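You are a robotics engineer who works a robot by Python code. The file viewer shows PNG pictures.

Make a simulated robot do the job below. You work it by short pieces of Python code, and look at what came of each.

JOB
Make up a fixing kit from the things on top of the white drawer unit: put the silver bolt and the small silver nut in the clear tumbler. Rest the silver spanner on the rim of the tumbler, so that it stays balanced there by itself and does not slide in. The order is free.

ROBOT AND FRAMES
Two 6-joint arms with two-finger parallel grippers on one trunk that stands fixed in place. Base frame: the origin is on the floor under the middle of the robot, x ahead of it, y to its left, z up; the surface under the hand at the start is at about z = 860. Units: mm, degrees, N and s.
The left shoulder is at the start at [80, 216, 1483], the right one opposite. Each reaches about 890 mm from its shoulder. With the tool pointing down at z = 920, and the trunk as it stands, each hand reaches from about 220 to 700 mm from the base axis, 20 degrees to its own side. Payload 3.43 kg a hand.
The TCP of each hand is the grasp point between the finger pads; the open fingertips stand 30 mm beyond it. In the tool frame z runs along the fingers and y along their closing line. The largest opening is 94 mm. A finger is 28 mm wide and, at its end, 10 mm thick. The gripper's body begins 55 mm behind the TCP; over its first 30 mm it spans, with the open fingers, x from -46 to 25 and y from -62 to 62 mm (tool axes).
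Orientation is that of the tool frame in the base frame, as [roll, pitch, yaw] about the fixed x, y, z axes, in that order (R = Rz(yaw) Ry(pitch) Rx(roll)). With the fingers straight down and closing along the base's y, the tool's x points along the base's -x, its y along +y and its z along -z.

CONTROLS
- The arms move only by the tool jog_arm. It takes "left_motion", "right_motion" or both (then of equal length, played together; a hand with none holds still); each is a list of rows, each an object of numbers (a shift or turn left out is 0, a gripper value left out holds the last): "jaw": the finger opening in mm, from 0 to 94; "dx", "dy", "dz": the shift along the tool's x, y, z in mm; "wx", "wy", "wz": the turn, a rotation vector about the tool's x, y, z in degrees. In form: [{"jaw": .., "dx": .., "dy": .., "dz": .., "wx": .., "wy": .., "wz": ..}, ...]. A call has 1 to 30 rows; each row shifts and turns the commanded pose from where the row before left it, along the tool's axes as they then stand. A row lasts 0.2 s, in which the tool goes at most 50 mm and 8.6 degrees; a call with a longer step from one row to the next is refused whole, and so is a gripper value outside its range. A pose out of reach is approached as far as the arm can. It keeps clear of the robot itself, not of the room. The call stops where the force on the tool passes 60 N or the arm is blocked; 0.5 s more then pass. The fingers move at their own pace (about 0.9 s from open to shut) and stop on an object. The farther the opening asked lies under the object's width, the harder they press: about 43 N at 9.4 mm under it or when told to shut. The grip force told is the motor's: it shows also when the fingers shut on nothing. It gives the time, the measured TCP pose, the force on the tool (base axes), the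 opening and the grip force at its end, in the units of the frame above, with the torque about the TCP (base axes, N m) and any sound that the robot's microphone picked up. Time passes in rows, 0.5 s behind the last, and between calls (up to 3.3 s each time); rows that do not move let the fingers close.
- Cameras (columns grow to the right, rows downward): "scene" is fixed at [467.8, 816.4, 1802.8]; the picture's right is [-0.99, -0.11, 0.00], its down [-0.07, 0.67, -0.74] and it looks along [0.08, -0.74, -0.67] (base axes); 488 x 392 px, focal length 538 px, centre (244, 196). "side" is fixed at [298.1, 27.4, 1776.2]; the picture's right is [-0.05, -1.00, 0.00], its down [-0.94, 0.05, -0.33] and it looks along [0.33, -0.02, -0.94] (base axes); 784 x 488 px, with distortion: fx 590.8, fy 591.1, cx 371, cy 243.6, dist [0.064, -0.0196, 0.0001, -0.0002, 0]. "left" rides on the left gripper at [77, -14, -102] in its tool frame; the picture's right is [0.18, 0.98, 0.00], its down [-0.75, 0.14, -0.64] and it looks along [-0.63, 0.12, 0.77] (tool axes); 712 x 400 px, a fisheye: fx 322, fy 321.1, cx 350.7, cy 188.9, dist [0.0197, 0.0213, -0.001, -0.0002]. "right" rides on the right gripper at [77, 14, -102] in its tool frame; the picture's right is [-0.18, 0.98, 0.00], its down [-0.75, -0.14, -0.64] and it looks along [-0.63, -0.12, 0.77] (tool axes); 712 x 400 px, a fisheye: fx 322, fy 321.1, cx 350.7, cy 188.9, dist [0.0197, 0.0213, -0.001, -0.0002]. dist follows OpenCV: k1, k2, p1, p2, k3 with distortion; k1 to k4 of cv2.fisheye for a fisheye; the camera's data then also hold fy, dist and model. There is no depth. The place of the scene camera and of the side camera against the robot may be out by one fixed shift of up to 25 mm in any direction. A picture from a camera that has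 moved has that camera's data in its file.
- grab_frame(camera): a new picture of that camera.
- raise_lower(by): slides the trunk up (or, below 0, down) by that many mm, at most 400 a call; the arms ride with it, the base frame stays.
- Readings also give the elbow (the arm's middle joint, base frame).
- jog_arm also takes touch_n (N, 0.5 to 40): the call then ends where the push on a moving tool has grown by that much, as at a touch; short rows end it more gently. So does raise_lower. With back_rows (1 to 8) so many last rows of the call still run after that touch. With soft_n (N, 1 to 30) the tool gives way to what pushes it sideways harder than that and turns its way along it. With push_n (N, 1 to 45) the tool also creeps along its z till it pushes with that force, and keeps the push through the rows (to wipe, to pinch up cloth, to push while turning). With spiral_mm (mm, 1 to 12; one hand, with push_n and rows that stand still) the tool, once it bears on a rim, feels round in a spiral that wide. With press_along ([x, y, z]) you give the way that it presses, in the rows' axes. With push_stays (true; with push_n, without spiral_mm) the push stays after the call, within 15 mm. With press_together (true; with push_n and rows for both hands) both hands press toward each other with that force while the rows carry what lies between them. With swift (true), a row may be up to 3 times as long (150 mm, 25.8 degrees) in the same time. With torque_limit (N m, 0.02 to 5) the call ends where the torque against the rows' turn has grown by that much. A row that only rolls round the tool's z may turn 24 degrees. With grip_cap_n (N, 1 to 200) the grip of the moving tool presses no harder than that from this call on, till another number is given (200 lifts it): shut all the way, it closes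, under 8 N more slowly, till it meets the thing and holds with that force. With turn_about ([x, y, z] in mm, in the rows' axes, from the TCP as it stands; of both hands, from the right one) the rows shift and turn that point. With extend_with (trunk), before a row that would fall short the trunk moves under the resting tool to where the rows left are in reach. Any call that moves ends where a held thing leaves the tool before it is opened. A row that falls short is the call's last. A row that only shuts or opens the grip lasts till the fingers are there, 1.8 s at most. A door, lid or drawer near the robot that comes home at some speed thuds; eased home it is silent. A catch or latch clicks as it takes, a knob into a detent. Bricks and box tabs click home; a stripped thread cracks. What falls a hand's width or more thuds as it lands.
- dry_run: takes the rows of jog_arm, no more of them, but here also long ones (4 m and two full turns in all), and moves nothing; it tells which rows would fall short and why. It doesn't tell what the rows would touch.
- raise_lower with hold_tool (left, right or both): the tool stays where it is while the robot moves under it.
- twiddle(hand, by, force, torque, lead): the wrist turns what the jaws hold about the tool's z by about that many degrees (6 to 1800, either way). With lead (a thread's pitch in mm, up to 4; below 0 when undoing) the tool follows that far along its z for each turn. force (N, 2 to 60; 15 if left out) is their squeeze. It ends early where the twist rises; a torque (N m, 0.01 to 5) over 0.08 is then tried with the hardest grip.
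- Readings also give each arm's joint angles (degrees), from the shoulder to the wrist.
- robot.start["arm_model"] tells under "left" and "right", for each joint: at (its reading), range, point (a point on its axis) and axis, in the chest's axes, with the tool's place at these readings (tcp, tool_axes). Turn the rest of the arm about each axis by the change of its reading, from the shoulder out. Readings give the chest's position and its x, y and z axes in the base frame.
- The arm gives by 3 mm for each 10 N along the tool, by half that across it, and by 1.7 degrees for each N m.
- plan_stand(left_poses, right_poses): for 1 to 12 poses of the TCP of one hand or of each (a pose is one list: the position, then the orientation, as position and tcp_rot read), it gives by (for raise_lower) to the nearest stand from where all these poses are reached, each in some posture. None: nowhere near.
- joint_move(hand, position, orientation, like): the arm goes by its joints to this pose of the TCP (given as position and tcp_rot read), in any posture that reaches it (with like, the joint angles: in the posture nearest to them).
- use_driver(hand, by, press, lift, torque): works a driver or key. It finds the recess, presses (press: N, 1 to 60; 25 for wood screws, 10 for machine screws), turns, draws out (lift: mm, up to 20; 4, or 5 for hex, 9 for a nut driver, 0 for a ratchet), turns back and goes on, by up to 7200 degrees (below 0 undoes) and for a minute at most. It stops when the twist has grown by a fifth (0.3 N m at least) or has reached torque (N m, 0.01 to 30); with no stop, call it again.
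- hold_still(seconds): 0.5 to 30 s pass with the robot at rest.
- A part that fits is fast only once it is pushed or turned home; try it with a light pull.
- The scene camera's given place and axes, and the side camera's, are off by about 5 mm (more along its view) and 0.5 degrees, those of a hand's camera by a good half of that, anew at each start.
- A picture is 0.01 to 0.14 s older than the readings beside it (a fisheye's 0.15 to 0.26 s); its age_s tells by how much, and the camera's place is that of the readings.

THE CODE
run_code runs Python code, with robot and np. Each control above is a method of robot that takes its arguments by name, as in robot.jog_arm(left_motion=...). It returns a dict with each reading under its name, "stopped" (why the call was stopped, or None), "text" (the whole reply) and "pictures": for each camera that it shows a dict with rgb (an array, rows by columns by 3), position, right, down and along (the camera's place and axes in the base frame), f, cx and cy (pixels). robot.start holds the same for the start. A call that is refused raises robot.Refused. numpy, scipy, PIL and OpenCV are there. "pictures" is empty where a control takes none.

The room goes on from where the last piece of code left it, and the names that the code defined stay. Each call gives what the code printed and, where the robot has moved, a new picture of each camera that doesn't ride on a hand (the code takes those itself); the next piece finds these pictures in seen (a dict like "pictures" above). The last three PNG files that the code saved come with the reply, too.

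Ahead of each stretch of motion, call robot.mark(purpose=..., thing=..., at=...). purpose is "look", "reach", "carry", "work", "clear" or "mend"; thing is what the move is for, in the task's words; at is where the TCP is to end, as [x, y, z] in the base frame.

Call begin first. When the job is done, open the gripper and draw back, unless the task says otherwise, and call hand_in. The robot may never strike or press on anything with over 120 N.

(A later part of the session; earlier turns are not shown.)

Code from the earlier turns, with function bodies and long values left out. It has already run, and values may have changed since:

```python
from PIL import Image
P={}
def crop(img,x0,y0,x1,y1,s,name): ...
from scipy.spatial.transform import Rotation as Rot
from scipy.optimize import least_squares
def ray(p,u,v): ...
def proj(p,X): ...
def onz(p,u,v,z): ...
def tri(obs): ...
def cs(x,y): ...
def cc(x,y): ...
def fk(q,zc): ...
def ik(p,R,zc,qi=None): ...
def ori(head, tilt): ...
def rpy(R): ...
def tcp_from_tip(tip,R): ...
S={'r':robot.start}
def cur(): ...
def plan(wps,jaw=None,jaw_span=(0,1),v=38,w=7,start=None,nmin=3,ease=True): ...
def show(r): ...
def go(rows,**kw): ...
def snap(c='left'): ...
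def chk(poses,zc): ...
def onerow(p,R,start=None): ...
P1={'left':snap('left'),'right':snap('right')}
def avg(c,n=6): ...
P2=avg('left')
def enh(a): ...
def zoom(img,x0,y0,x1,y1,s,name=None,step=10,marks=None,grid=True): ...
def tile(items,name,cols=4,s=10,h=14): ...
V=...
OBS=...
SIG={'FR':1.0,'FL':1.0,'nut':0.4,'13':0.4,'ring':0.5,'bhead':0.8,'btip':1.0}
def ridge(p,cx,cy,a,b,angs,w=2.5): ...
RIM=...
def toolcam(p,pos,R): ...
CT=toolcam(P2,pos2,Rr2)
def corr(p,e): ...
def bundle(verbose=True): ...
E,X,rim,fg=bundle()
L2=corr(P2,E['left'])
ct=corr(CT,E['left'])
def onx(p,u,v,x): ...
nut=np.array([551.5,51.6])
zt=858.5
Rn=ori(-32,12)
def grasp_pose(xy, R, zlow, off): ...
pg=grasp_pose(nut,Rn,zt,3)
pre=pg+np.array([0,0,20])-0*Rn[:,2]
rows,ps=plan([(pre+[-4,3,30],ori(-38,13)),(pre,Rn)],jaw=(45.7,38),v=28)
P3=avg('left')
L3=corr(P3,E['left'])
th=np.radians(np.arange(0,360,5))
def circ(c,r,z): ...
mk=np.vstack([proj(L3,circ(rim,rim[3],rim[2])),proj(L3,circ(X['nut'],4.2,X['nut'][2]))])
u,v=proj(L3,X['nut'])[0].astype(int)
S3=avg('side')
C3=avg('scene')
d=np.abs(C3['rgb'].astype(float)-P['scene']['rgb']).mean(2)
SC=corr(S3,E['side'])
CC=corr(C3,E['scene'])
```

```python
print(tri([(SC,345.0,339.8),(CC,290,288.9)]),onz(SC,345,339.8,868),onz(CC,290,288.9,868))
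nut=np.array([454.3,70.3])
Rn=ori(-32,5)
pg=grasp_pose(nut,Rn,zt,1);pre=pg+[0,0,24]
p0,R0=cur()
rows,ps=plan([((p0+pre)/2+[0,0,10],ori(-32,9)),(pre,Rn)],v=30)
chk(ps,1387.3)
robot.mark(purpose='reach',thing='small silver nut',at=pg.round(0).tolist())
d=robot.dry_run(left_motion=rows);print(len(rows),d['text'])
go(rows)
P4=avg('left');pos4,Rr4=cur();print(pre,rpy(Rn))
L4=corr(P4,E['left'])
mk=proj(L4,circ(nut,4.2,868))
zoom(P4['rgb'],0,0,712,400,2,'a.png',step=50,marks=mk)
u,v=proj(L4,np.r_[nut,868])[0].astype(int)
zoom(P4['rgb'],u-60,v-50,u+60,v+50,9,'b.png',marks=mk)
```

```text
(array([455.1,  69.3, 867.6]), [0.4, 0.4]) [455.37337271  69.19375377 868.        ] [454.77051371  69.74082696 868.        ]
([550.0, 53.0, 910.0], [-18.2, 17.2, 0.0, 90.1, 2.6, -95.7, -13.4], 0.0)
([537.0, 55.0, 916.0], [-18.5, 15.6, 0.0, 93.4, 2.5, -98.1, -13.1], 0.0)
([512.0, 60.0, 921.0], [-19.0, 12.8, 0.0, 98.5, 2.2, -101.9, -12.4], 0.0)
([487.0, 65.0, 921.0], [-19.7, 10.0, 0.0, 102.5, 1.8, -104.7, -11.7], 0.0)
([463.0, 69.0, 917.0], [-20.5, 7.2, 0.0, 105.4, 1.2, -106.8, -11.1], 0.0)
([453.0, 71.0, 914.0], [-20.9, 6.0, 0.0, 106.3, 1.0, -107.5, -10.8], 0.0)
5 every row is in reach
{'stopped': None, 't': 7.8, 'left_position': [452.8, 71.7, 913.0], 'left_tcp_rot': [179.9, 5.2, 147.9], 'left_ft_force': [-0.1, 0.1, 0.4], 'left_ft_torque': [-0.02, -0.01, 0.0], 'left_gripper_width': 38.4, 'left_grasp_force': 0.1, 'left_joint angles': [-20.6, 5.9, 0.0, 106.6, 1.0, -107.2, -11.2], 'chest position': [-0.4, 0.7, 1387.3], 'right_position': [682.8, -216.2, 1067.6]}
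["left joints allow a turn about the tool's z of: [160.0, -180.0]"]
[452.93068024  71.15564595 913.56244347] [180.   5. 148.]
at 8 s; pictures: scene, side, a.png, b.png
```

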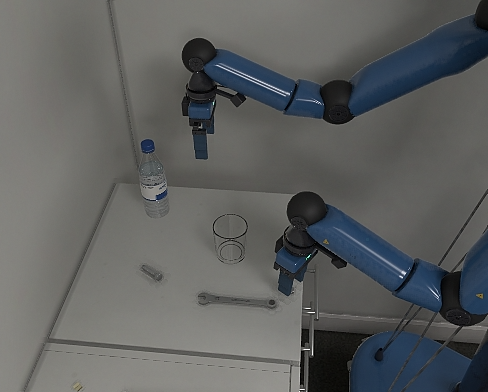

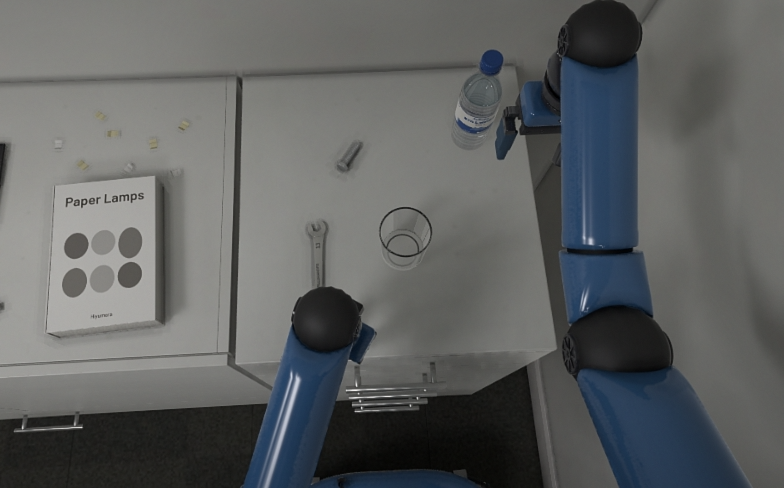

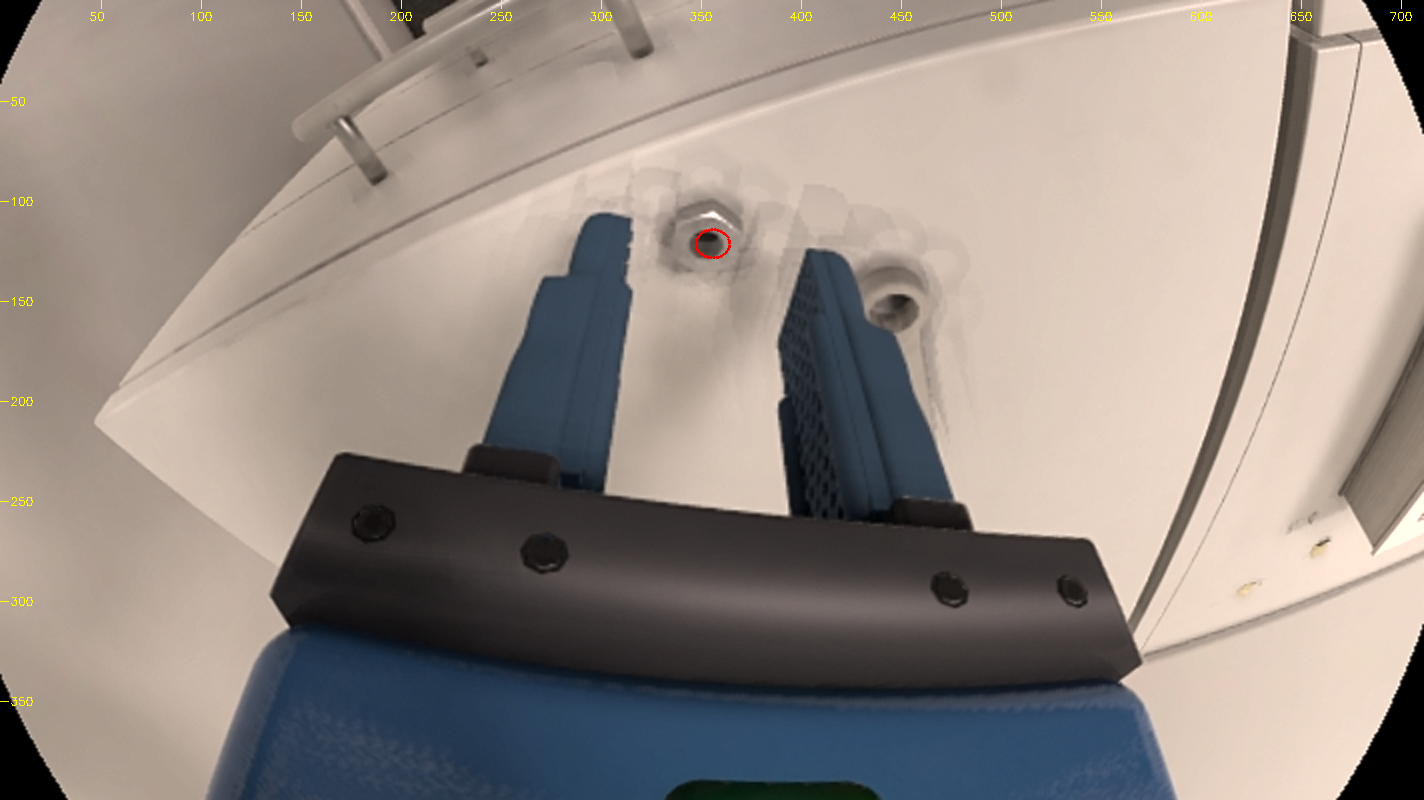

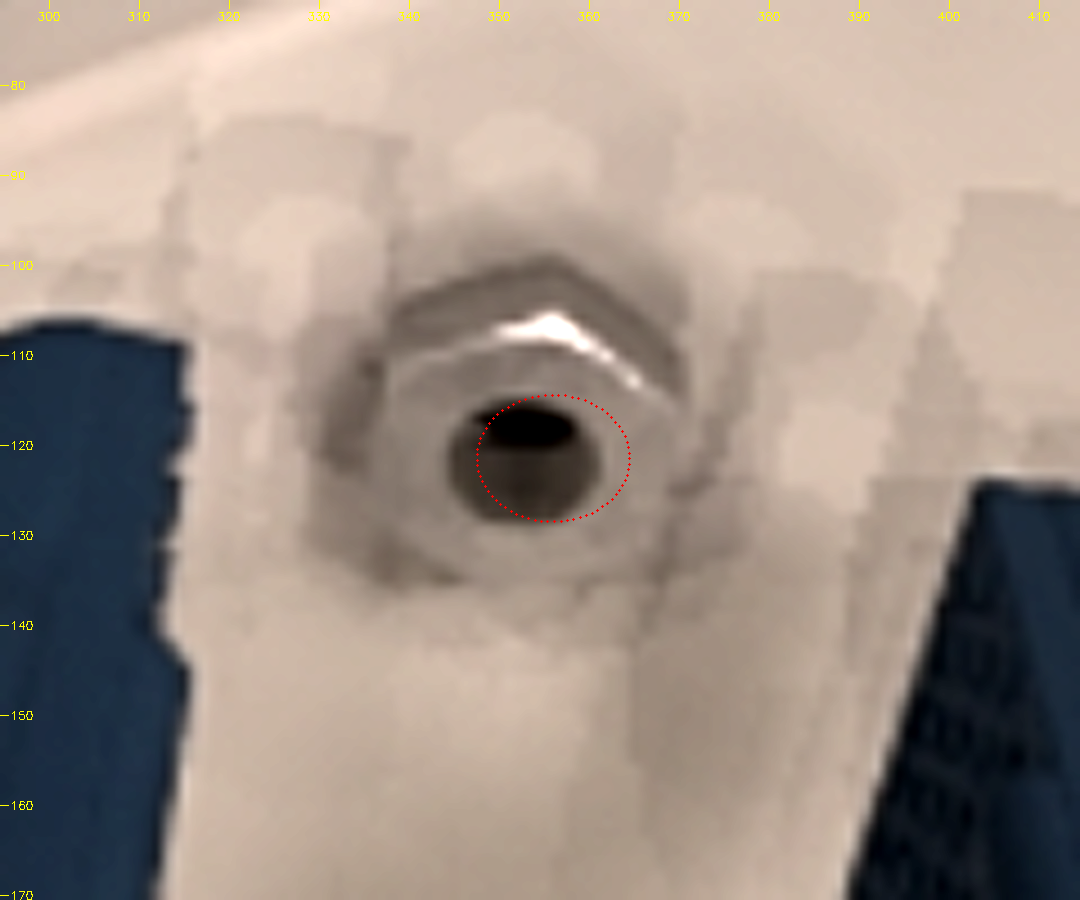

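```python
V['L3']=('left',P3);V['L4']=('left',P4)
OBS['nut2']={'side':(345.0,339.8),'scene':(290,288.9),'L4':(352.8,121.8)};SIG['nut2']=0.4
OBS['13']['L3']=(482.2,166.4)
OBS['NR']['L4']=(46.8,211)
OBS['ring']['L4']=(447,153.8)
tile([('13',P3,482.2,166.4),('NR',P4,46.8,211),('ring',P4,447,153.8),('FL',P3,576,290.5)],'a.png',cols=2,s=12,h=20)
E,X,rim,fg=bundle()
L4=corr(P4,E['left'])
cn=[onz(L4,u,v,859) for u,v in [(337.8,105),(355.6,98.5),(370.5,110)]]
c=onz(L4,352.8,121.8,X['nut2'][2]);print(c)
for a in cn: print(a.round(1),np.degrees(np.arctan2(a[1]-c[1],a[0]-c[0])).round(1),np.linalg.norm((a-c)[:2]).round(1))
print(np.degrees(np.arctan2(*(cn[2]-cn[0])[1::-1])))
```

```text
FR side [0.7 0.2]; FR scene [ 0.4 -0.8]; FR L0 [0.5 0.6]; FR R0 [ 0.1 -0.1]; FR L1 [0.2 0.3]; FR R1 [ 0.2 -0.5]; FL L2 [ 0.7 -0.5]; FL side [0.  0.6]; FL scene [-0.4  0.2]; FL L0 [-0.6  0.5]; FL L1 [-0.7 -0.6]; FL R0 [-0.2 -0.2]; FL R1 [0.7 0.9]; nut L2 [-0.1 -0.1]; nut side [-0.1 -0.2]; nut scene [-0.1 -0.1]; 13 L2 [-0.   0.2]; 13 side [0.1 0.1]; 13 scene [-0.1 -0.1]; 13 L3 [ 0.1 -0.2]; ring side [0.1 0.2]; ring scene [0.2 0.8]; ring L4 [-0.   0.2]; bhead L2 [ 0.6 -0.2]; bhead L0 [-0.8  0.2]; bhead L1 [-0.  -0.2]; bhead side [-0.2 -0.2]; bhead R0 [0.  0.1]; bhead R1 [-0.2 -0.5]; btip L2 [0.3 0.6]; btip L0 [0.1 0.6]; btip L1 [-0.1 -1.2]; btip side [-0.4  0.1]; btip R0 [-0.6  0.5]; btip R1 [0.  0.1]; btip scene [0.6 0.6]; NR L2 [ 1.3 -0. ]; NR side [-0.2  0.4]; NR L4 [-0.8  0.1]; nut2 side [0.1 0.1]; nut2 scene [-0.1 -0.2]; nut2 L4 [ 0. -0.]; 
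rim side [-0.1 -0.1 -0.1  0.   0.2  0.1 -0.1 -0.1 -0.  -0.2 -0.1 -0.2  0.2  0.2
  0.2  0.2  0.1  0.1  0.  -0.   0.   0.   0.   0. ]

rim scene [-0.   0.1 -0.4 -0.3  0.  -0.1 -0.1 -0.4 -0.2  0.2  0.2 -0.  -0.1 -0.
 -0.4 -0.1 -0.4 -0.1  0.2  0.1  0.3]

rim L2 [ 0.3  0.1  0.1  0.3  0.1 -0.3 -0.4 -0.1  0.3]
f [0.2 0.1] f [0.3 0. ] f [-0.1  0.3] f [0.8 0.1] f [-0.5  0. ] f [-1.  -0.4] 
side [-9.44 -2.48 -5.82 -0.29  0.05 -0.18]
scene [ -4.76  -4.66 -10.51   0.21   0.03   0.44]
left [-1.82 -2.96  3.54 -0.09 -0.03 -0.13]
right [-0.37 -0.69  0.51 -0.    0.03  0.04]
FR [ 943.8 -257.8  859.2] [2.5 2.1 1.9]
FL [942.7 239.5 859.2] [2.3 1.4 1.8]
nut [551.7  51.2 867.7] [1.  0.9 1.7]
13 [612.4 108.6 865.5] [1.2 0.6 1.4]
ring [492.5 109.7 866.7] [1.1 0.7 1.6]
bhead [749.8  65.4 867.5] [1.3 0.9 1.5]
btip [797.9  34.9 862.5] [1.6 1.1 1.6]
NR [ 429.7 -259.   856. ] [1.4 2.6 1.9]
nut2 [455.3  68.2 866.4] [1.  0.7 1.8]
rim [599.4 -29.6 950.5  38.5] [1.1 1.  1.1 0.2] finger [13.5 29.3  0.5]
[454.80202345  68.41838032 866.41253442]
[446.9  63.2 859. ] -146.5 9.5
[446.6  73.  859. ] 150.7 9.4
[455.7  77.8 859. ] 84.7 9.4
58.98793487634422
at 8 s; pictures: a.png
```

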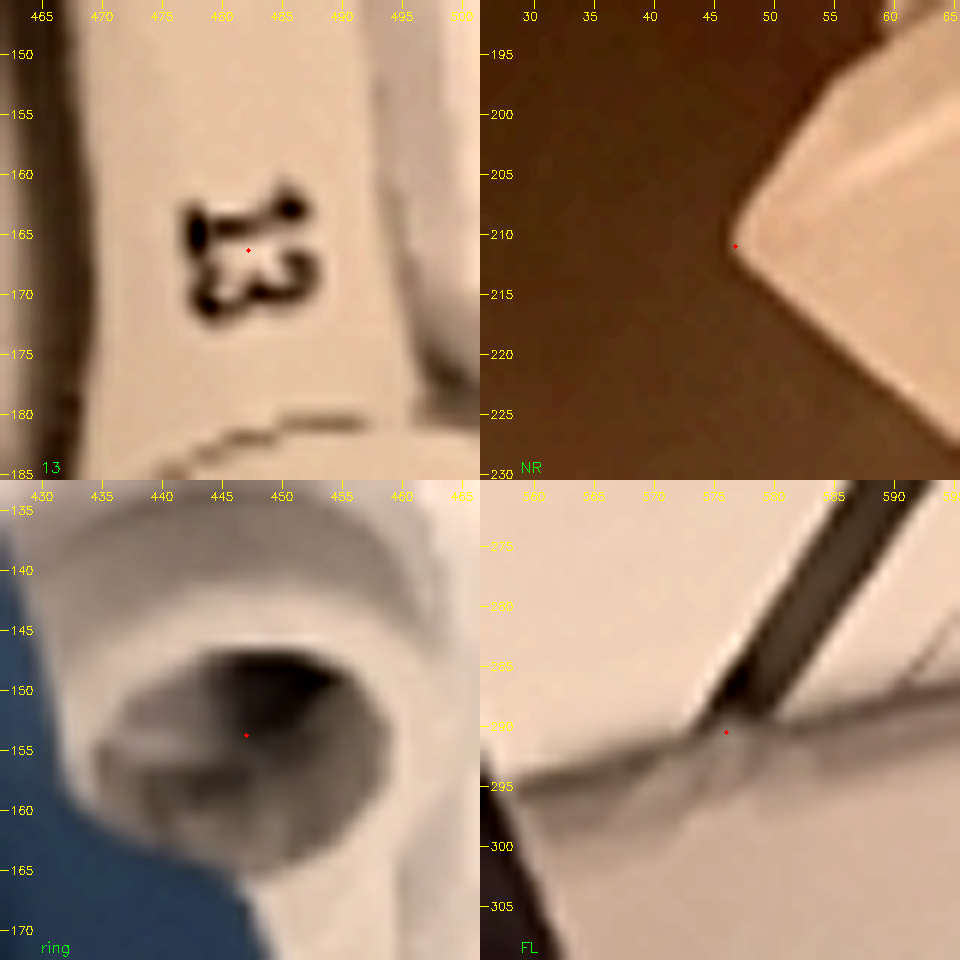

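```python
def line(p1,R1,steps,start=None):
    """rows through given list of absolute positions with slerp to R1 over the first ones"""
    p0,R0=cur() if start is None else start
    rows=[];pa,Ra=p0,R0
    for (pb,a) in steps:
        Rb=R0@Rot.from_rotvec(a*Rot.from_matrix(R0.T@R1).as_rotvec()).as_matrix()
        rows.append(onerow(pb,Rb,(pa,Ra)));pa,Ra=np.array(pb,float),Rb
    return rows
nut=np.array([454.8,68.4]);Rn=ori(-31,4)
pg=grasp_pose(nut,Rn,858,1);print(pg)
p0,R0=cur();a=pg+[0,0,5]
steps=[(p0+(a-p0)*k,k) for k in (0.25,0.5,0.75,1)]+[(a-[0,0,1.3*i],1) for i in range(1,8)]
rows=line(None,Rn,steps)
r=go(rows,touch_n=3)
P5=avg('left',3);zoom(P5['rgb'],260,70,460,230,5,'a.png')
```

```text
[453.86337825  68.96277912 888.8686339 ]
{'stopped': "stopped in row 10 (left hand): the force on the tool changed by as much as was asked; the commanded pose now lies on the row's line, as far along as the tool got", 't': 10.2, 'left_position': [454.9, 67.6, 890.9], 'left_tcp_rot': [-179.9, 4.0, 149.1], 'left_ft_force': [0.0, -0.4, 1.0], 'left_ft_torque': [0.06, 0.02, 0.0], 'left_gripper_width': 38.4, 'left_grasp_force': 0.1, 'left_joint angles': [-21.0, 6.2, 0.0, 102.3, 0.9, -104.5, -9.8], 'chest position': [-0.5, 0.7, 1387.3], 'right_position': [682.6, -216.1, 1067.5]}
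["left joints allow a turn about the tool's z of: [160.0, -180.0]", "stopped in row 10 (left hand): the force on the tool changed by as much as was asked; the commanded pose now lies on the row's line, as far along as the tool got"]
at 10 s; pictures: scene, side, a.png
```

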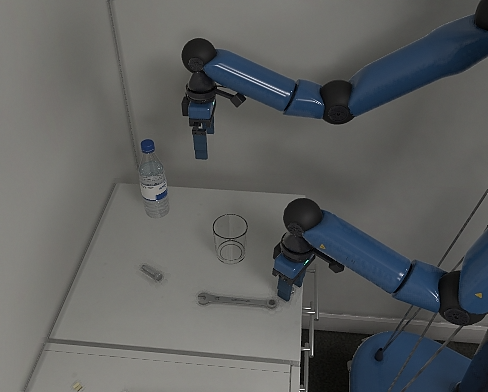

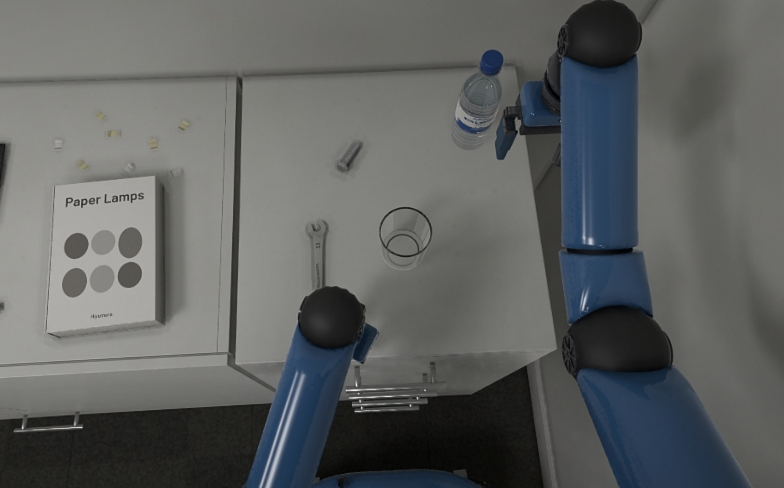

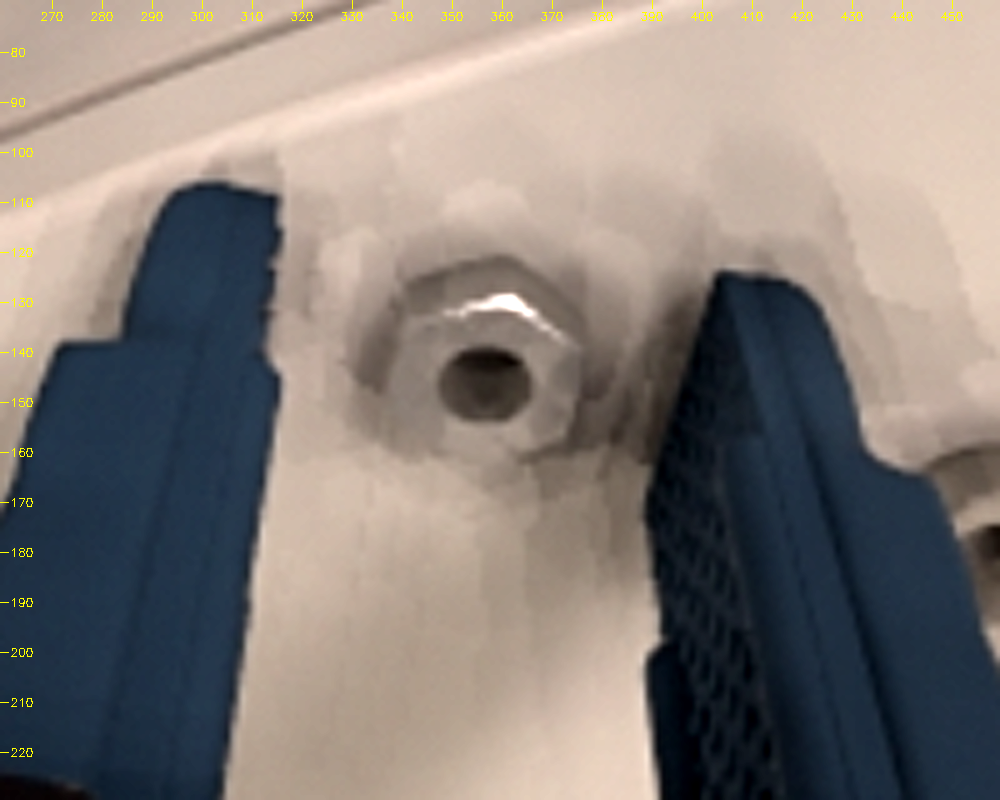

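```python
zt=860.0
r=go([{'dz':-0.7},{'jaw':0}],grip_cap_n=25)
P6=avg('left',3);zoom(P6['rgb'],260,70,460,230,4,'a.png')
SC=corr(S3,E['side']);C5=avg('scene');CC=corr(C5,E['scene']);L2=corr(P2,E['left'])
def fitc(obs,x0):
    def res(x):
        r=[]
        for p,pts in obs:
            for u,v in pts:
                Y=onz(p,u,v,x[2]);r.append(np.linalg.norm(Y[:2]-x[:2])-x[3])
        return np.r_[r,(x[:2]-rim[:2])*0.3]
    s=least_squares(res,x0);return s.x.round(1),np.round(np.std(s.fun),2)
b2=lambda L:[(220+x/5-.4,90+y/5-.4) for x,y in L]
sd=lambda L:[cs(x,y)[1:] for x,y in L]
sc=lambda L:[cc(x,y)[1:] for x,y in L]
print('inner small',fitc([(L2,b2([(440,264),(540,243),(620,258),(680,300),(697,340),(670,395),(560,432),(470,408)])),(CC,sc([(502,312),(556,270),(610,312),(556,353)]))],[599,-30,865,25]))
print('upper big',fitc([(L2,b2([(410,415),(480,457),(565,470),(660,450),(720,400)])),(CC,sc([(490,290),(520,260),(555,251),(595,262),(620,290)]))],[599,-30,870,30]))
print('lower big',fitc([(L2,b2([(435,213),(520,192),(620,200),(705,252)])),(CC,sc([(488,335),(520,362),(556,369),(595,360),(622,335)]))],[599,-30,860,30]))
zoom(C5['rgb'],205,205,255,270,14,'b.png');zoom(P4['rgb'],200,180,420,280,5,'c.png')
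```

```text
{'stopped': None, 't': 11.8, 'left_position': [454.4, 69.1, 891.4], 'left_tcp_rot': [-179.8, 3.9, 149.0], 'left_ft_force': [0.2, 0.5, 0.4], 'left_ft_torque': [-0.01, 0.02, 0.03], 'left_gripper_width': 15.4, 'left_grasp_force': 24.5, 'left_joint angles': [-20.9, 6.1, 0.0, 102.4, 0.9, -104.7, -9.8], 'chest position': [-0.3, 0.8, 1387.3], 'right_position': [682.8, -216.2, 1067.5]}
["left joints allow a turn about the tool's z of: [160.0, -180.0]"]
inner small (array([598.7, -29.1, 865.3,  25.8]), np.float64(0.48))
upper big (array([599.7, -30.9, 868.9,  31.8]), np.float64(0.4))
lower big (array([599. , -29.1, 861.6,  33.8]), np.float64(0.29))
at 12 s; pictures: scene, side, a.png, b.png, c.png
```

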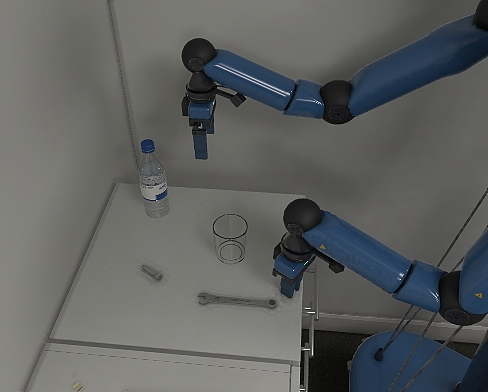

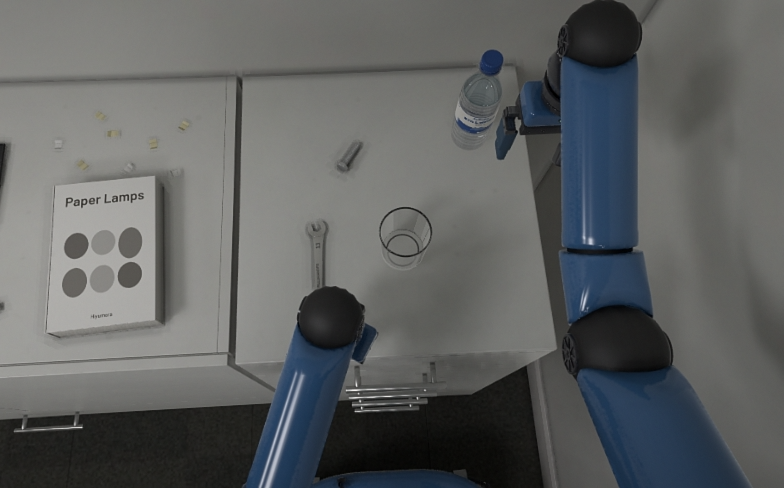

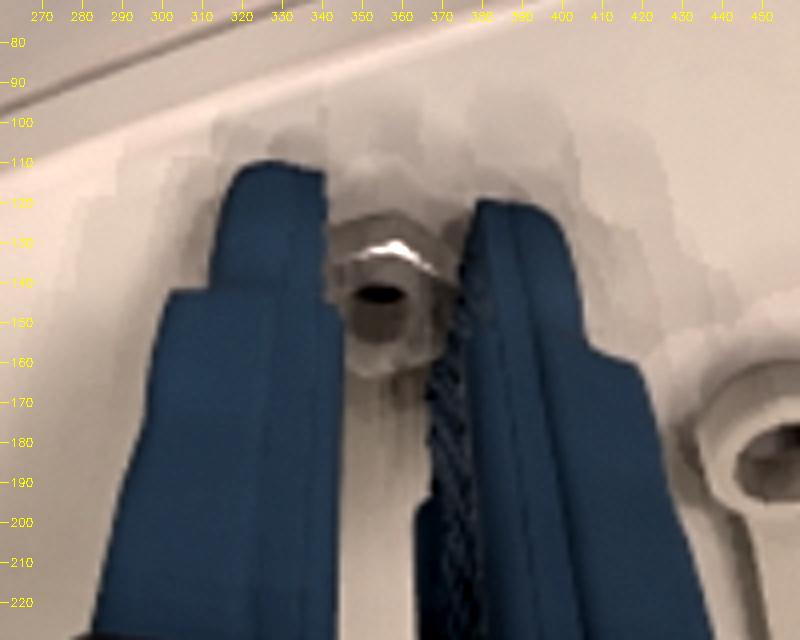

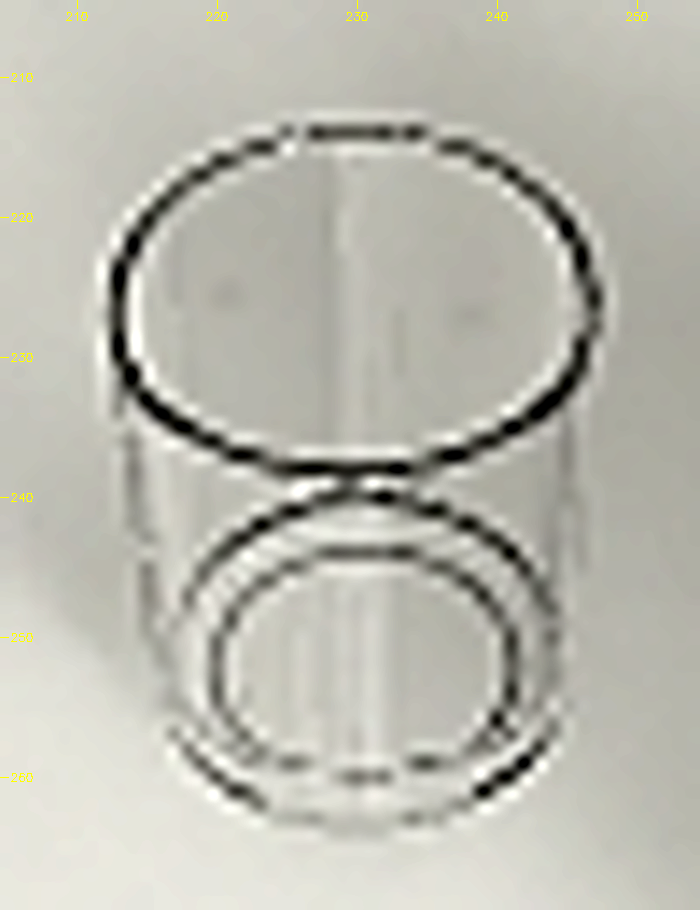

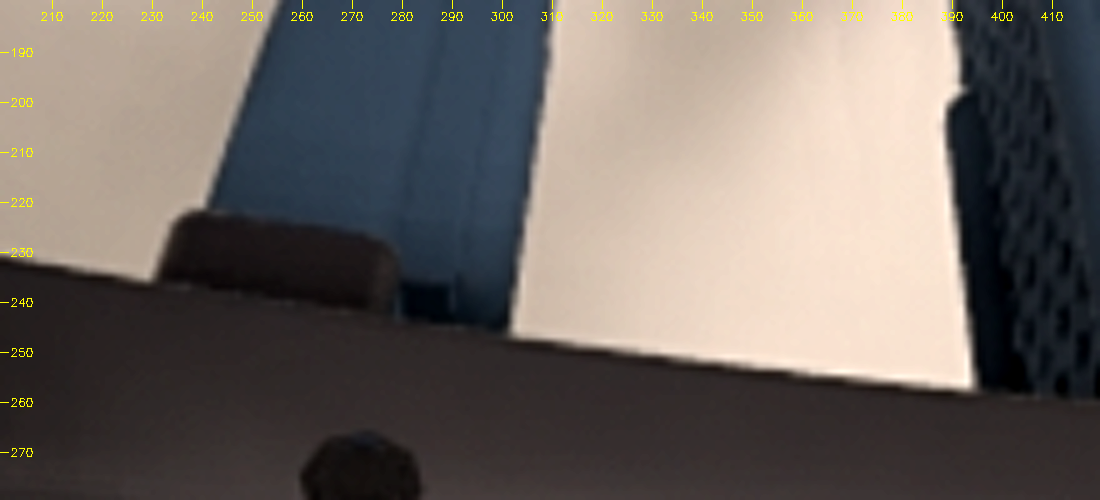

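```python
T=np.array([599.3,-29.6]);zr=951
Rt=ori(-31,0)
p0,R0=cur()
rows,ps=plan([(p0+[4,-2,30],ori(-31,5)),([520,22,985],ori(-31,7)),([570,-11,1004],ori(-31,3)),(np.r_[T,995],Rt)],v=32)
chk(ps,1387.3)
d=robot.dry_run(left_motion=rows);print(len(rows),d['text'])
robot.mark(purpose='carry',thing='small silver nut',at=[599,-30,906])
if 'every row' in d['text']:
    go(rows)
    P7=avg('left');pos7,Rr7=cur();L7=corr(P7,E['left'])
    mk=np.vstack([proj(L7,circ(rim,rim[3],rim[2])),proj(L7,circ(T,31.8,869))])
    zoom(P7['rgb'],200,0,520,280,4,'a.png',step=20,marks=mk)
```

```text
([454.0, 69.0, 891.0], [-21.1, 6.1, 0.0, 102.2, 0.9, -104.5, -9.6], 0.0)
([455.0, 69.0, 903.0], [-21.1, 6.4, 0.0, 103.9, 0.9, -106.1, -9.6], 0.0)
([460.0, 66.0, 927.0], [-21.2, 7.9, 0.0, 106.6, 0.9, -109.4, -9.4], 0.0)
([476.0, 54.0, 952.0], [-21.8, 11.5, 0.0, 106.3, 1.1, -111.9, -8.7], 0.0)
([500.0, 37.0, 972.0], [-22.8, 16.5, 0.0, 103.1, 1.1, -113.0, -7.7], 0.0)
([524.0, 19.0, 987.0], [-23.6, 21.6, 0.0, 98.4, 1.0, -113.1, -6.9], 0.0)
([550.0, 2.0, 1000.0], [-24.3, 27.9, 0.0, 90.8, 0.6, -113.6, -6.4], 0.0)
([575.0, -14.0, 1004.0], [-24.9, 34.1, 0.0, 80.8, 0.3, -112.4, -5.9], 0.0)
([592.0, -25.0, 999.0], [-25.3, 38.2, 0.0, 72.5, 0.1, -109.9, -5.7], 0.0)
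([599.0, -30.0, 995.0], [-25.4, 40.1, 0.0, 68.4, 0.0, -108.5, -5.6], 0.0)
9 every row is in reach
{'stopped': None, 't': 14.0, 'left_position': [599.0, -29.7, 995.9], 'left_tcp_rot': [-179.9, 0.0, 149.0], 'left_ft_force': [-0.5, 0.4, 0.2], 'left_ft_torque': [0.0, 0.02, 0.03], 'left_gripper_width': 15.4, 'left_grasp_force': 24.4, 'left_joint angles': [-25.3, 40.1, 0.0, 68.7, 0.1, -108.8, -5.6], 'chest position': [-0.3, 0.7, 1387.3], 'right_position': [682.7, -216.1, 1067.4]}
["left joints allow a turn about the tool's z of: [160.0, -170.0]"]
at 14 s; pictures: scene, side, a.png
```

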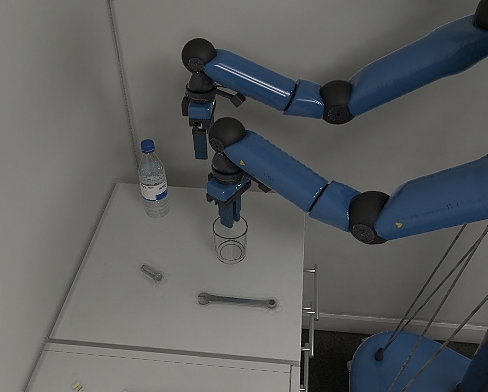

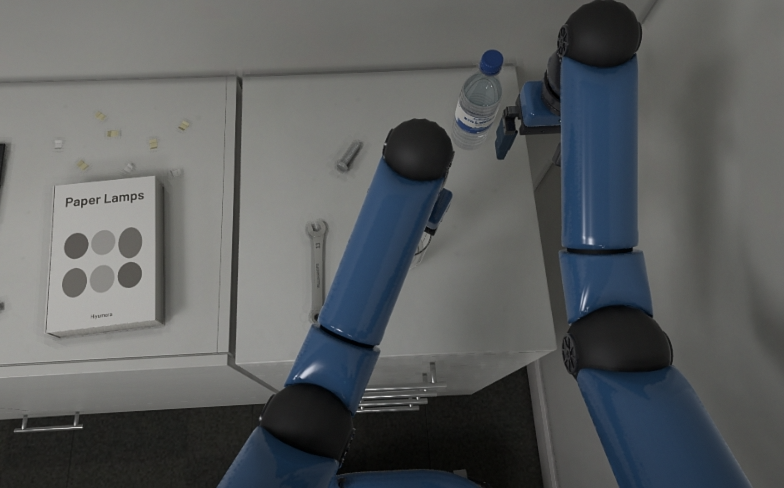

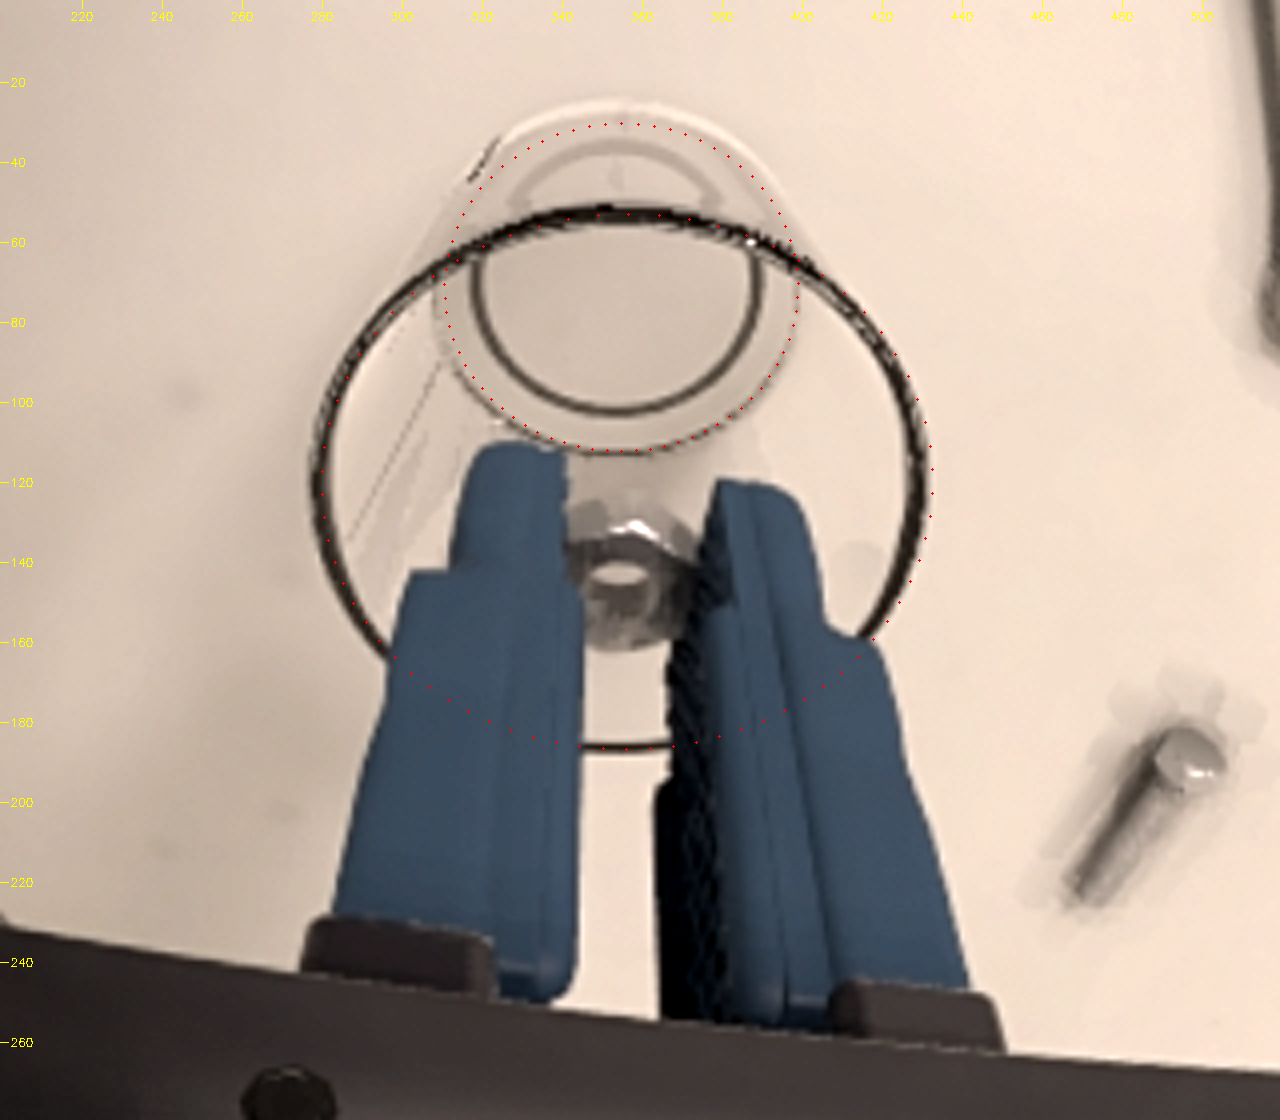

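```python
T=np.array([598.7,-30.6])
rows,ps=plan([(np.r_[T,960],Rt),(np.r_[T,905],Rt)],v=18)
print(len(rows))
r=go(rows)
P8=avg('left',3);zoom(P8['rgb'],200,30,520,300,3,'a.png',step=20)
if r['stopped'] is None and abs(r['left_ft_force'][2])<3:
    robot.mark(purpose='clear',thing='small silver nut',at=[599,-31,995])
    r=go([{'jaw':24},{}])
    P9=avg('left',3);zoom(P9['rgb'],200,30,520,300,3,'b.png',step=20)
```

```text
7
{'stopped': None, 't': 15.9, 'left_position': [600.4, -30.0, 903.6], 'left_tcp_rot': [-179.9, 0.0, 149.0], 'left_ft_force': [-0.8, -0.4, 1.2], 'left_ft_torque': [-0.01, 0.01, 0.0], 'left_gripper_width': 15.4, 'left_grasp_force': 24.5, 'left_joint angles': [-25.3, 38.8, 0.0, 54.5, 0.1, -93.4, -5.7], 'chest position': [-0.4, 0.7, 1387.3], 'right_position': [682.7, -216.2, 1067.5]}
["left joints allow a turn about the tool's z of: [160.0, -170.0]"]
{'stopped': None, 't': 16.8, 'left_position': [600.7, -30.1, 903.1], 'left_tcp_rot': [-179.9, 0.0, 149.0], 'left_ft_force': [0.2, -0.5, 0.7], 'left_ft_torque': [-0.03, 0.01, 0.01], 'left_gripper_width': 24.6, 'left_grasp_force': 0.1, 'left_joint angles': [-25.3, 38.8, 0.0, 54.4, 0.1, -93.3, -5.7], 'chest position': [-0.3, 0.7, 1387.3], 'right_position': [682.8, -216.2, 1067.5]}
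["left joints allow a turn about the tool's z of: [160.0, -170.0]"]
at 17 s; pictures: scene, side, a.png, b.png
```

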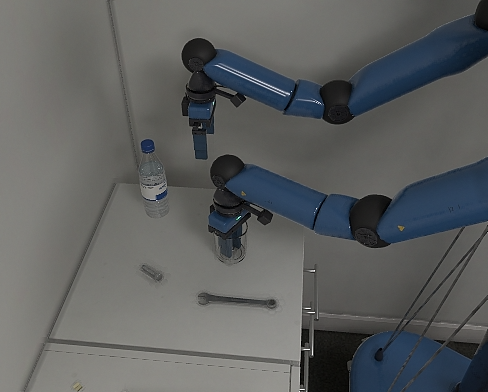

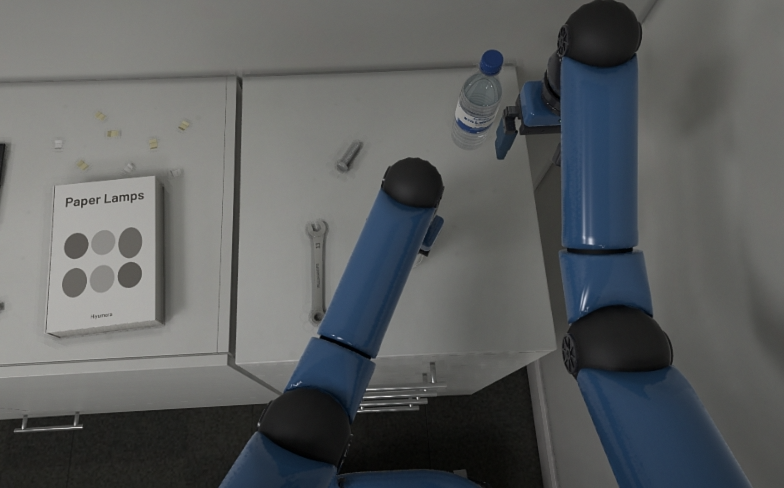

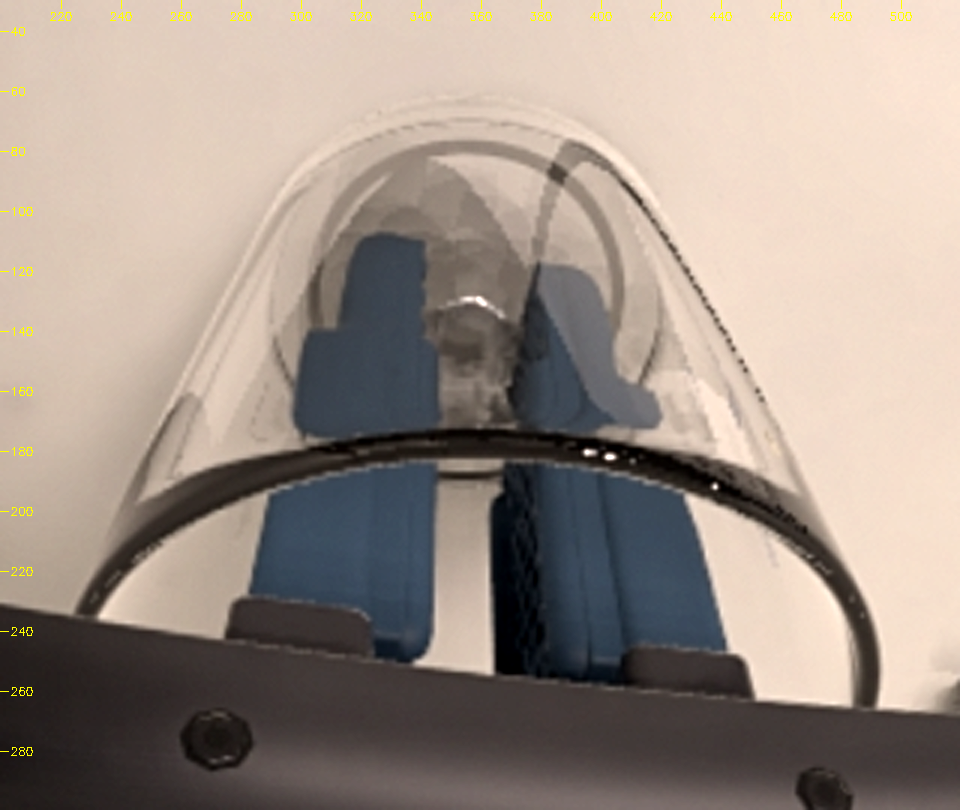

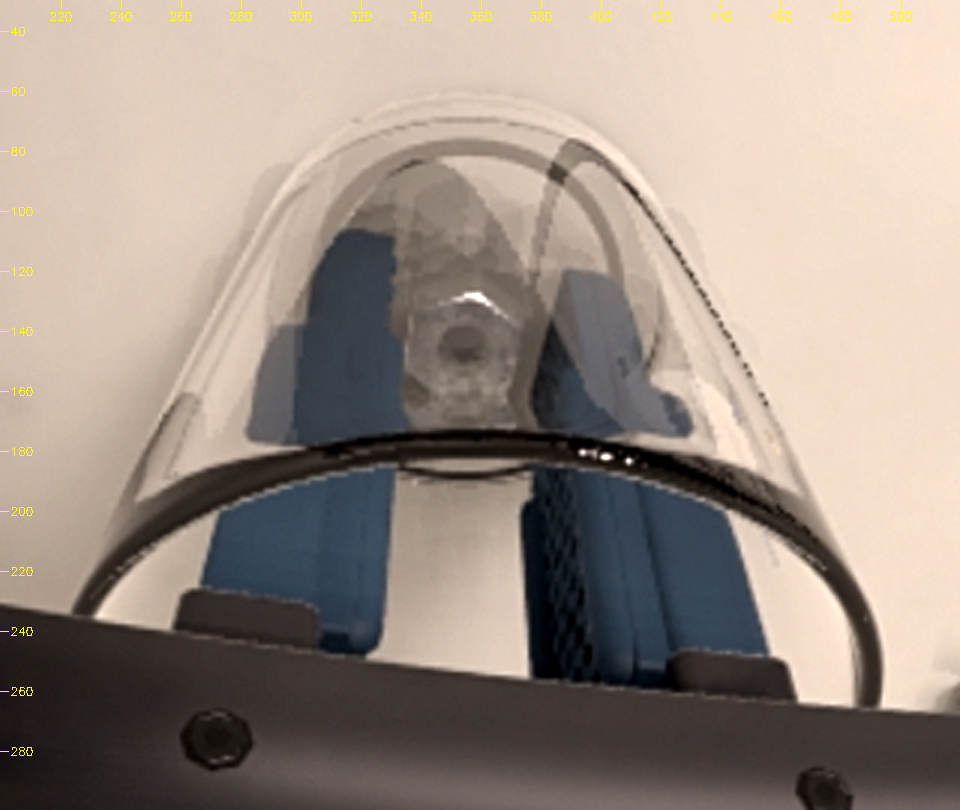

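```python
V['L7']=('left',P7)
OBS['bhead']['L7']=(497.4,188.9);OBS['btip']['L7']=(472,221.6)
RIM['L7']=np.array([[200+x/4-.4,y/4-.4] for x,y in [(320,490),(345,375),(430,275),(530,226),(620,214),(720,229),(820,282),(895,375),(918,480),(895,585),(350,600),(620,747)]])
E,X,rim,fg=bundle(False)
bh,bt=X['bhead'],X['btip'];bd=(bt-bh)[:2];BL=np.linalg.norm(bd);bd/=BL;hb=np.degrees(np.arctan2(bd[1],bd[0]));print(BL,hb)
Rb=ori(hb,35)
def bolt_pose(bh,bd,R,zlow,s=23):
    tip=np.r_[bh[:2]+bd*(s+13.5*np.hypot(R[0,0],R[1,0])),zlow+13.5*abs(R[2,0])]
    return tip-30*R[:,2]
pgb=bolt_pose(bh,bd,Rb,861);preb=pgb-30*Rb[:,2]*0.5+[0,0,18];print(pgb,preb)
def clear_rim(poses,jaw=40):
    pts=[[x,y,z] for x in(-15,15) for y in(-jaw/2-15,jaw/2+15) for z in(30,0,-30,-55)]+[[x,y,z] for x in(-46,0,25) for y in(-62,0,62) for z in(-55,-85)]+[[77+x,-14+y,-102+z] for x in(-25,25) for y in(-25,25) for z in(-25,25)]
    pts=np.array(pts,float);out=[]
    for p,R in poses:
        W=p+pts@R.T;rr=np.linalg.norm(W[:,:2]-T,axis=1)
        out.append(round(float(np.min(np.hypot(np.abs(rr-38.5),np.maximum(0,W[:,2]-951)))),0))
    return out
p0,R0=cur()
rows,ps=plan([(np.r_[T+[0.5,0],945],Rt),(np.r_[T+[0.5,0],985],Rt),([635,-8,1010],ori(-31.5,8)),([705,42,985],ori(hb,24)),(preb,Rb)],v=32)
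for i,(p,R) in enumerate(ps[1:]):
    if p[2]>1000: rows[i]['jaw']=34;break
chk(ps,1387.3);print(clear_rim(ps,25))
d=robot.dry_run(left_motion=rows);print(len(rows),d['text'])
```

```text
side [-8.29 -3.19 -5.23 -0.34 -0.01 -0.13]
scene [-4.9  -4.77 -9.48  0.19  0.04  0.42]
left [-1.8  -2.77  3.46 -0.01 -0.04 -0.11]
right [-0.65 -0.94  0.97  0.01  0.    0.04]
FR [ 943.6 -258.3  858.6] [2.3 2.  1.8]
FL [942.7 239.3 858.6] [2.1 1.3 1.8]
nut [551.6  51.  867.1] [0.9 0.8 1.6]
13 [612.2 108.4 865.2] [1.  0.6 1.3]
ring [492.5 109.6 866.5] [1.1 0.7 1.6]
bhead [750.   64.8 867. ] [1.2 0.8 1.3]
btip [797.8  34.7 861.3] [1.4 1.  1.5]
NR [ 429.4 -258.9  855.8] [1.3 2.4 1.9]
nut2 [455.3  68.1 866.1] [0.9 0.7 1.7]
rim [599.5 -30.  949.8  38.4] [0.8 0.7 1.  0.2] finger [13.5 29.2  0.6]
56.543231569538754 -32.23813694214595
[764.22463977  55.83315597 893.31784322] [756.94734611  60.42267999 923.60512388]
([601.0, -30.0, 903.0], [-25.3, 39.1, 0.0, 53.7, 0.1, -92.8, -5.6], 0.0)
([600.0, -30.0, 912.0], [-25.4, 38.9, 0.0, 55.6, 0.1, -94.5, -5.6], 0.0)
([599.0, -31.0, 933.0], [-25.5, 38.7, 0.0, 59.7, 0.0, -98.4, -5.5], 0.0)
([599.0, -31.0, 966.0], [-25.5, 39.2, 0.0, 64.7, 0.0, -103.9, -5.5], 0.0)
([603.0, -29.0, 993.0], [-25.1, 40.0, 0.0, 68.2, 0.1, -107.5, -5.9], 0.0)
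([631.0, -11.0, 1010.0], [-22.1, 40.0, 0.0, 71.0, 1.2, -104.1, -9.0], 0.0)
([656.0, 8.0, 1007.0], [-19.0, 39.2, 0.0, 71.3, 2.9, -97.9, -12.1], 0.0)
([682.0, 28.0, 997.0], [-15.7, 38.4, 0.0, 69.9, 5.3, -90.1, -15.5], 0.0)
([707.0, 43.0, 984.0], [-13.1, 38.2, 0.0, 66.6, 7.9, -81.7, -18.7], 0.0)
([728.0, 52.0, 965.0], [-11.2, 38.7, 0.0, 60.9, 10.5, -72.6, -21.8], 0.0)
([744.0, 58.0, 945.0], [-10.0, 39.8, 0.0, 54.3, 12.9, -64.4, -24.7], 0.0)
([753.0, 60.0, 930.0], [-9.4, 41.0, 0.0, 48.7, 14.8, -58.5, -27.0], 0.0)
([757.0, 60.0, 924.0], [-9.2, 41.8, 0.0, 45.7, 15.7, -55.8, -28.2], 0.0)
[5.0, 6.0, 7.0, 7.0, 13.0, 31.0, 23.0, 39.0, 67.0, 64.0, 61.0, 64.0, 66.0]
12 every row is in reach
at 17 s; pictures: scene, side
```

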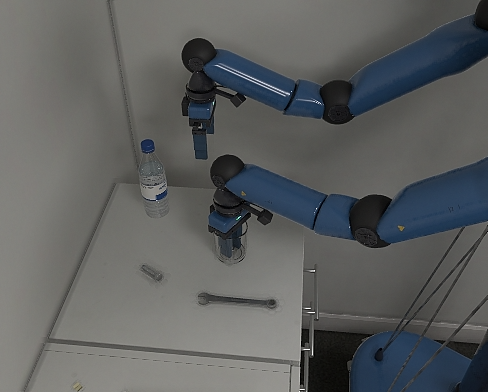

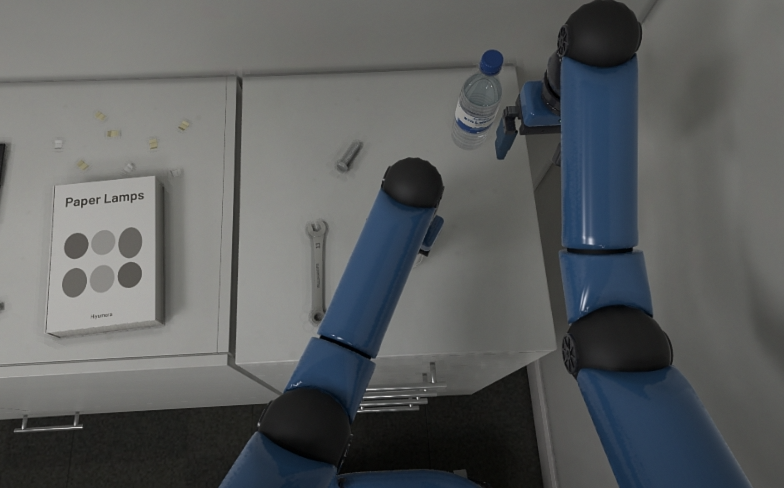

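```python
rows,ps=plan([(np.r_[T+[0.5,0],945],Rt),(np.r_[T+[0.5,0],995],Rt),([632,-10,1017],ori(-31.5,7)),([705,42,988],ori(hb,24)),(preb,Rb)],v=31)
for i,(p,R) in enumerate(ps[1:]):
    if p[2]>1010: rows[i+1]['jaw']=34;break
print([p.round(0).tolist() for p,R in ps]);print(clear_rim(ps,25))
d=robot.dry_run(left_motion=rows);print(len(rows),d['text'])
robot.mark(purpose='reach',thing='silver bolt',at=pgb.round(0).tolist())
if 'every row' in d['text']:
    go(rows);print(preb,rpy(Rb))
    P10=avg('left');pos10,Rr10=cur();L10=corr(P10,E['left'])
    mk=proj(L10,[bh+(bt-bh)*k+[0,0,1.4] for k in np.linspace(0,1,20)])
    zoom(P10['rgb'],270,50,450,230,6,'a.png',marks=mk)
    C6=avg('scene');S6=avg('side')
    Image.fromarray(np.hstack([zoom(C6['rgb'],195,200,265,280,7),zoom(S6['rgb'],370,200,440,280,7)])).save('b.png')
```

```text
[[601.0, -30.0, 903.0], [600.0, -30.0, 911.0], [599.0, -31.0, 930.0], [599.0, -31.0, 960.0], [599.0, -31.0, 991.0], [615.0, -21.0, 1012.0], [642.0, -3.0, 1016.0], [667.0, 16.0, 1009.0], [691.0, 34.0, 997.0], [713.0, 46.0, 982.0], [732.0, 54.0, 962.0], [745.0, 58.0, 943.0], [753.0, 60.0, 930.0], [757.0, 60.0, 924.0]]
[5.0, 6.0, 6.0, 7.0, 12.0, 30.0, 37.0, 30.0, 49.0, 72.0, 64.0, 62.0, 64.0, 66.0]
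13 every row is in reach
{'stopped': None, 't': 19.9, 'left_position': [755.9, 58.7, 925.4], 'left_tcp_rot': [179.5, 35.0, 147.6], 'left_ft_force': [-0.6, 0.5, 0.0], 'left_ft_torque': [0.0, -0.03, -0.02], 'left_gripper_width': 34.3, 'left_grasp_force': 0.0, 'left_joint angles': [-9.4, 41.2, 0.0, 47.4, 15.1, -56.6, -27.6], 'chest position': [-0.2, 0.7, 1387.3], 'right_position': [682.8, -216.1, 1067.4]}
["left joints allow a turn about the tool's z of: [140.0, -200.0]"]
[756.94734611  60.42267999 923.60512388] [-180.           35.          147.76186306]
at 20 s; pictures: scene, side, a.png, b.png
```

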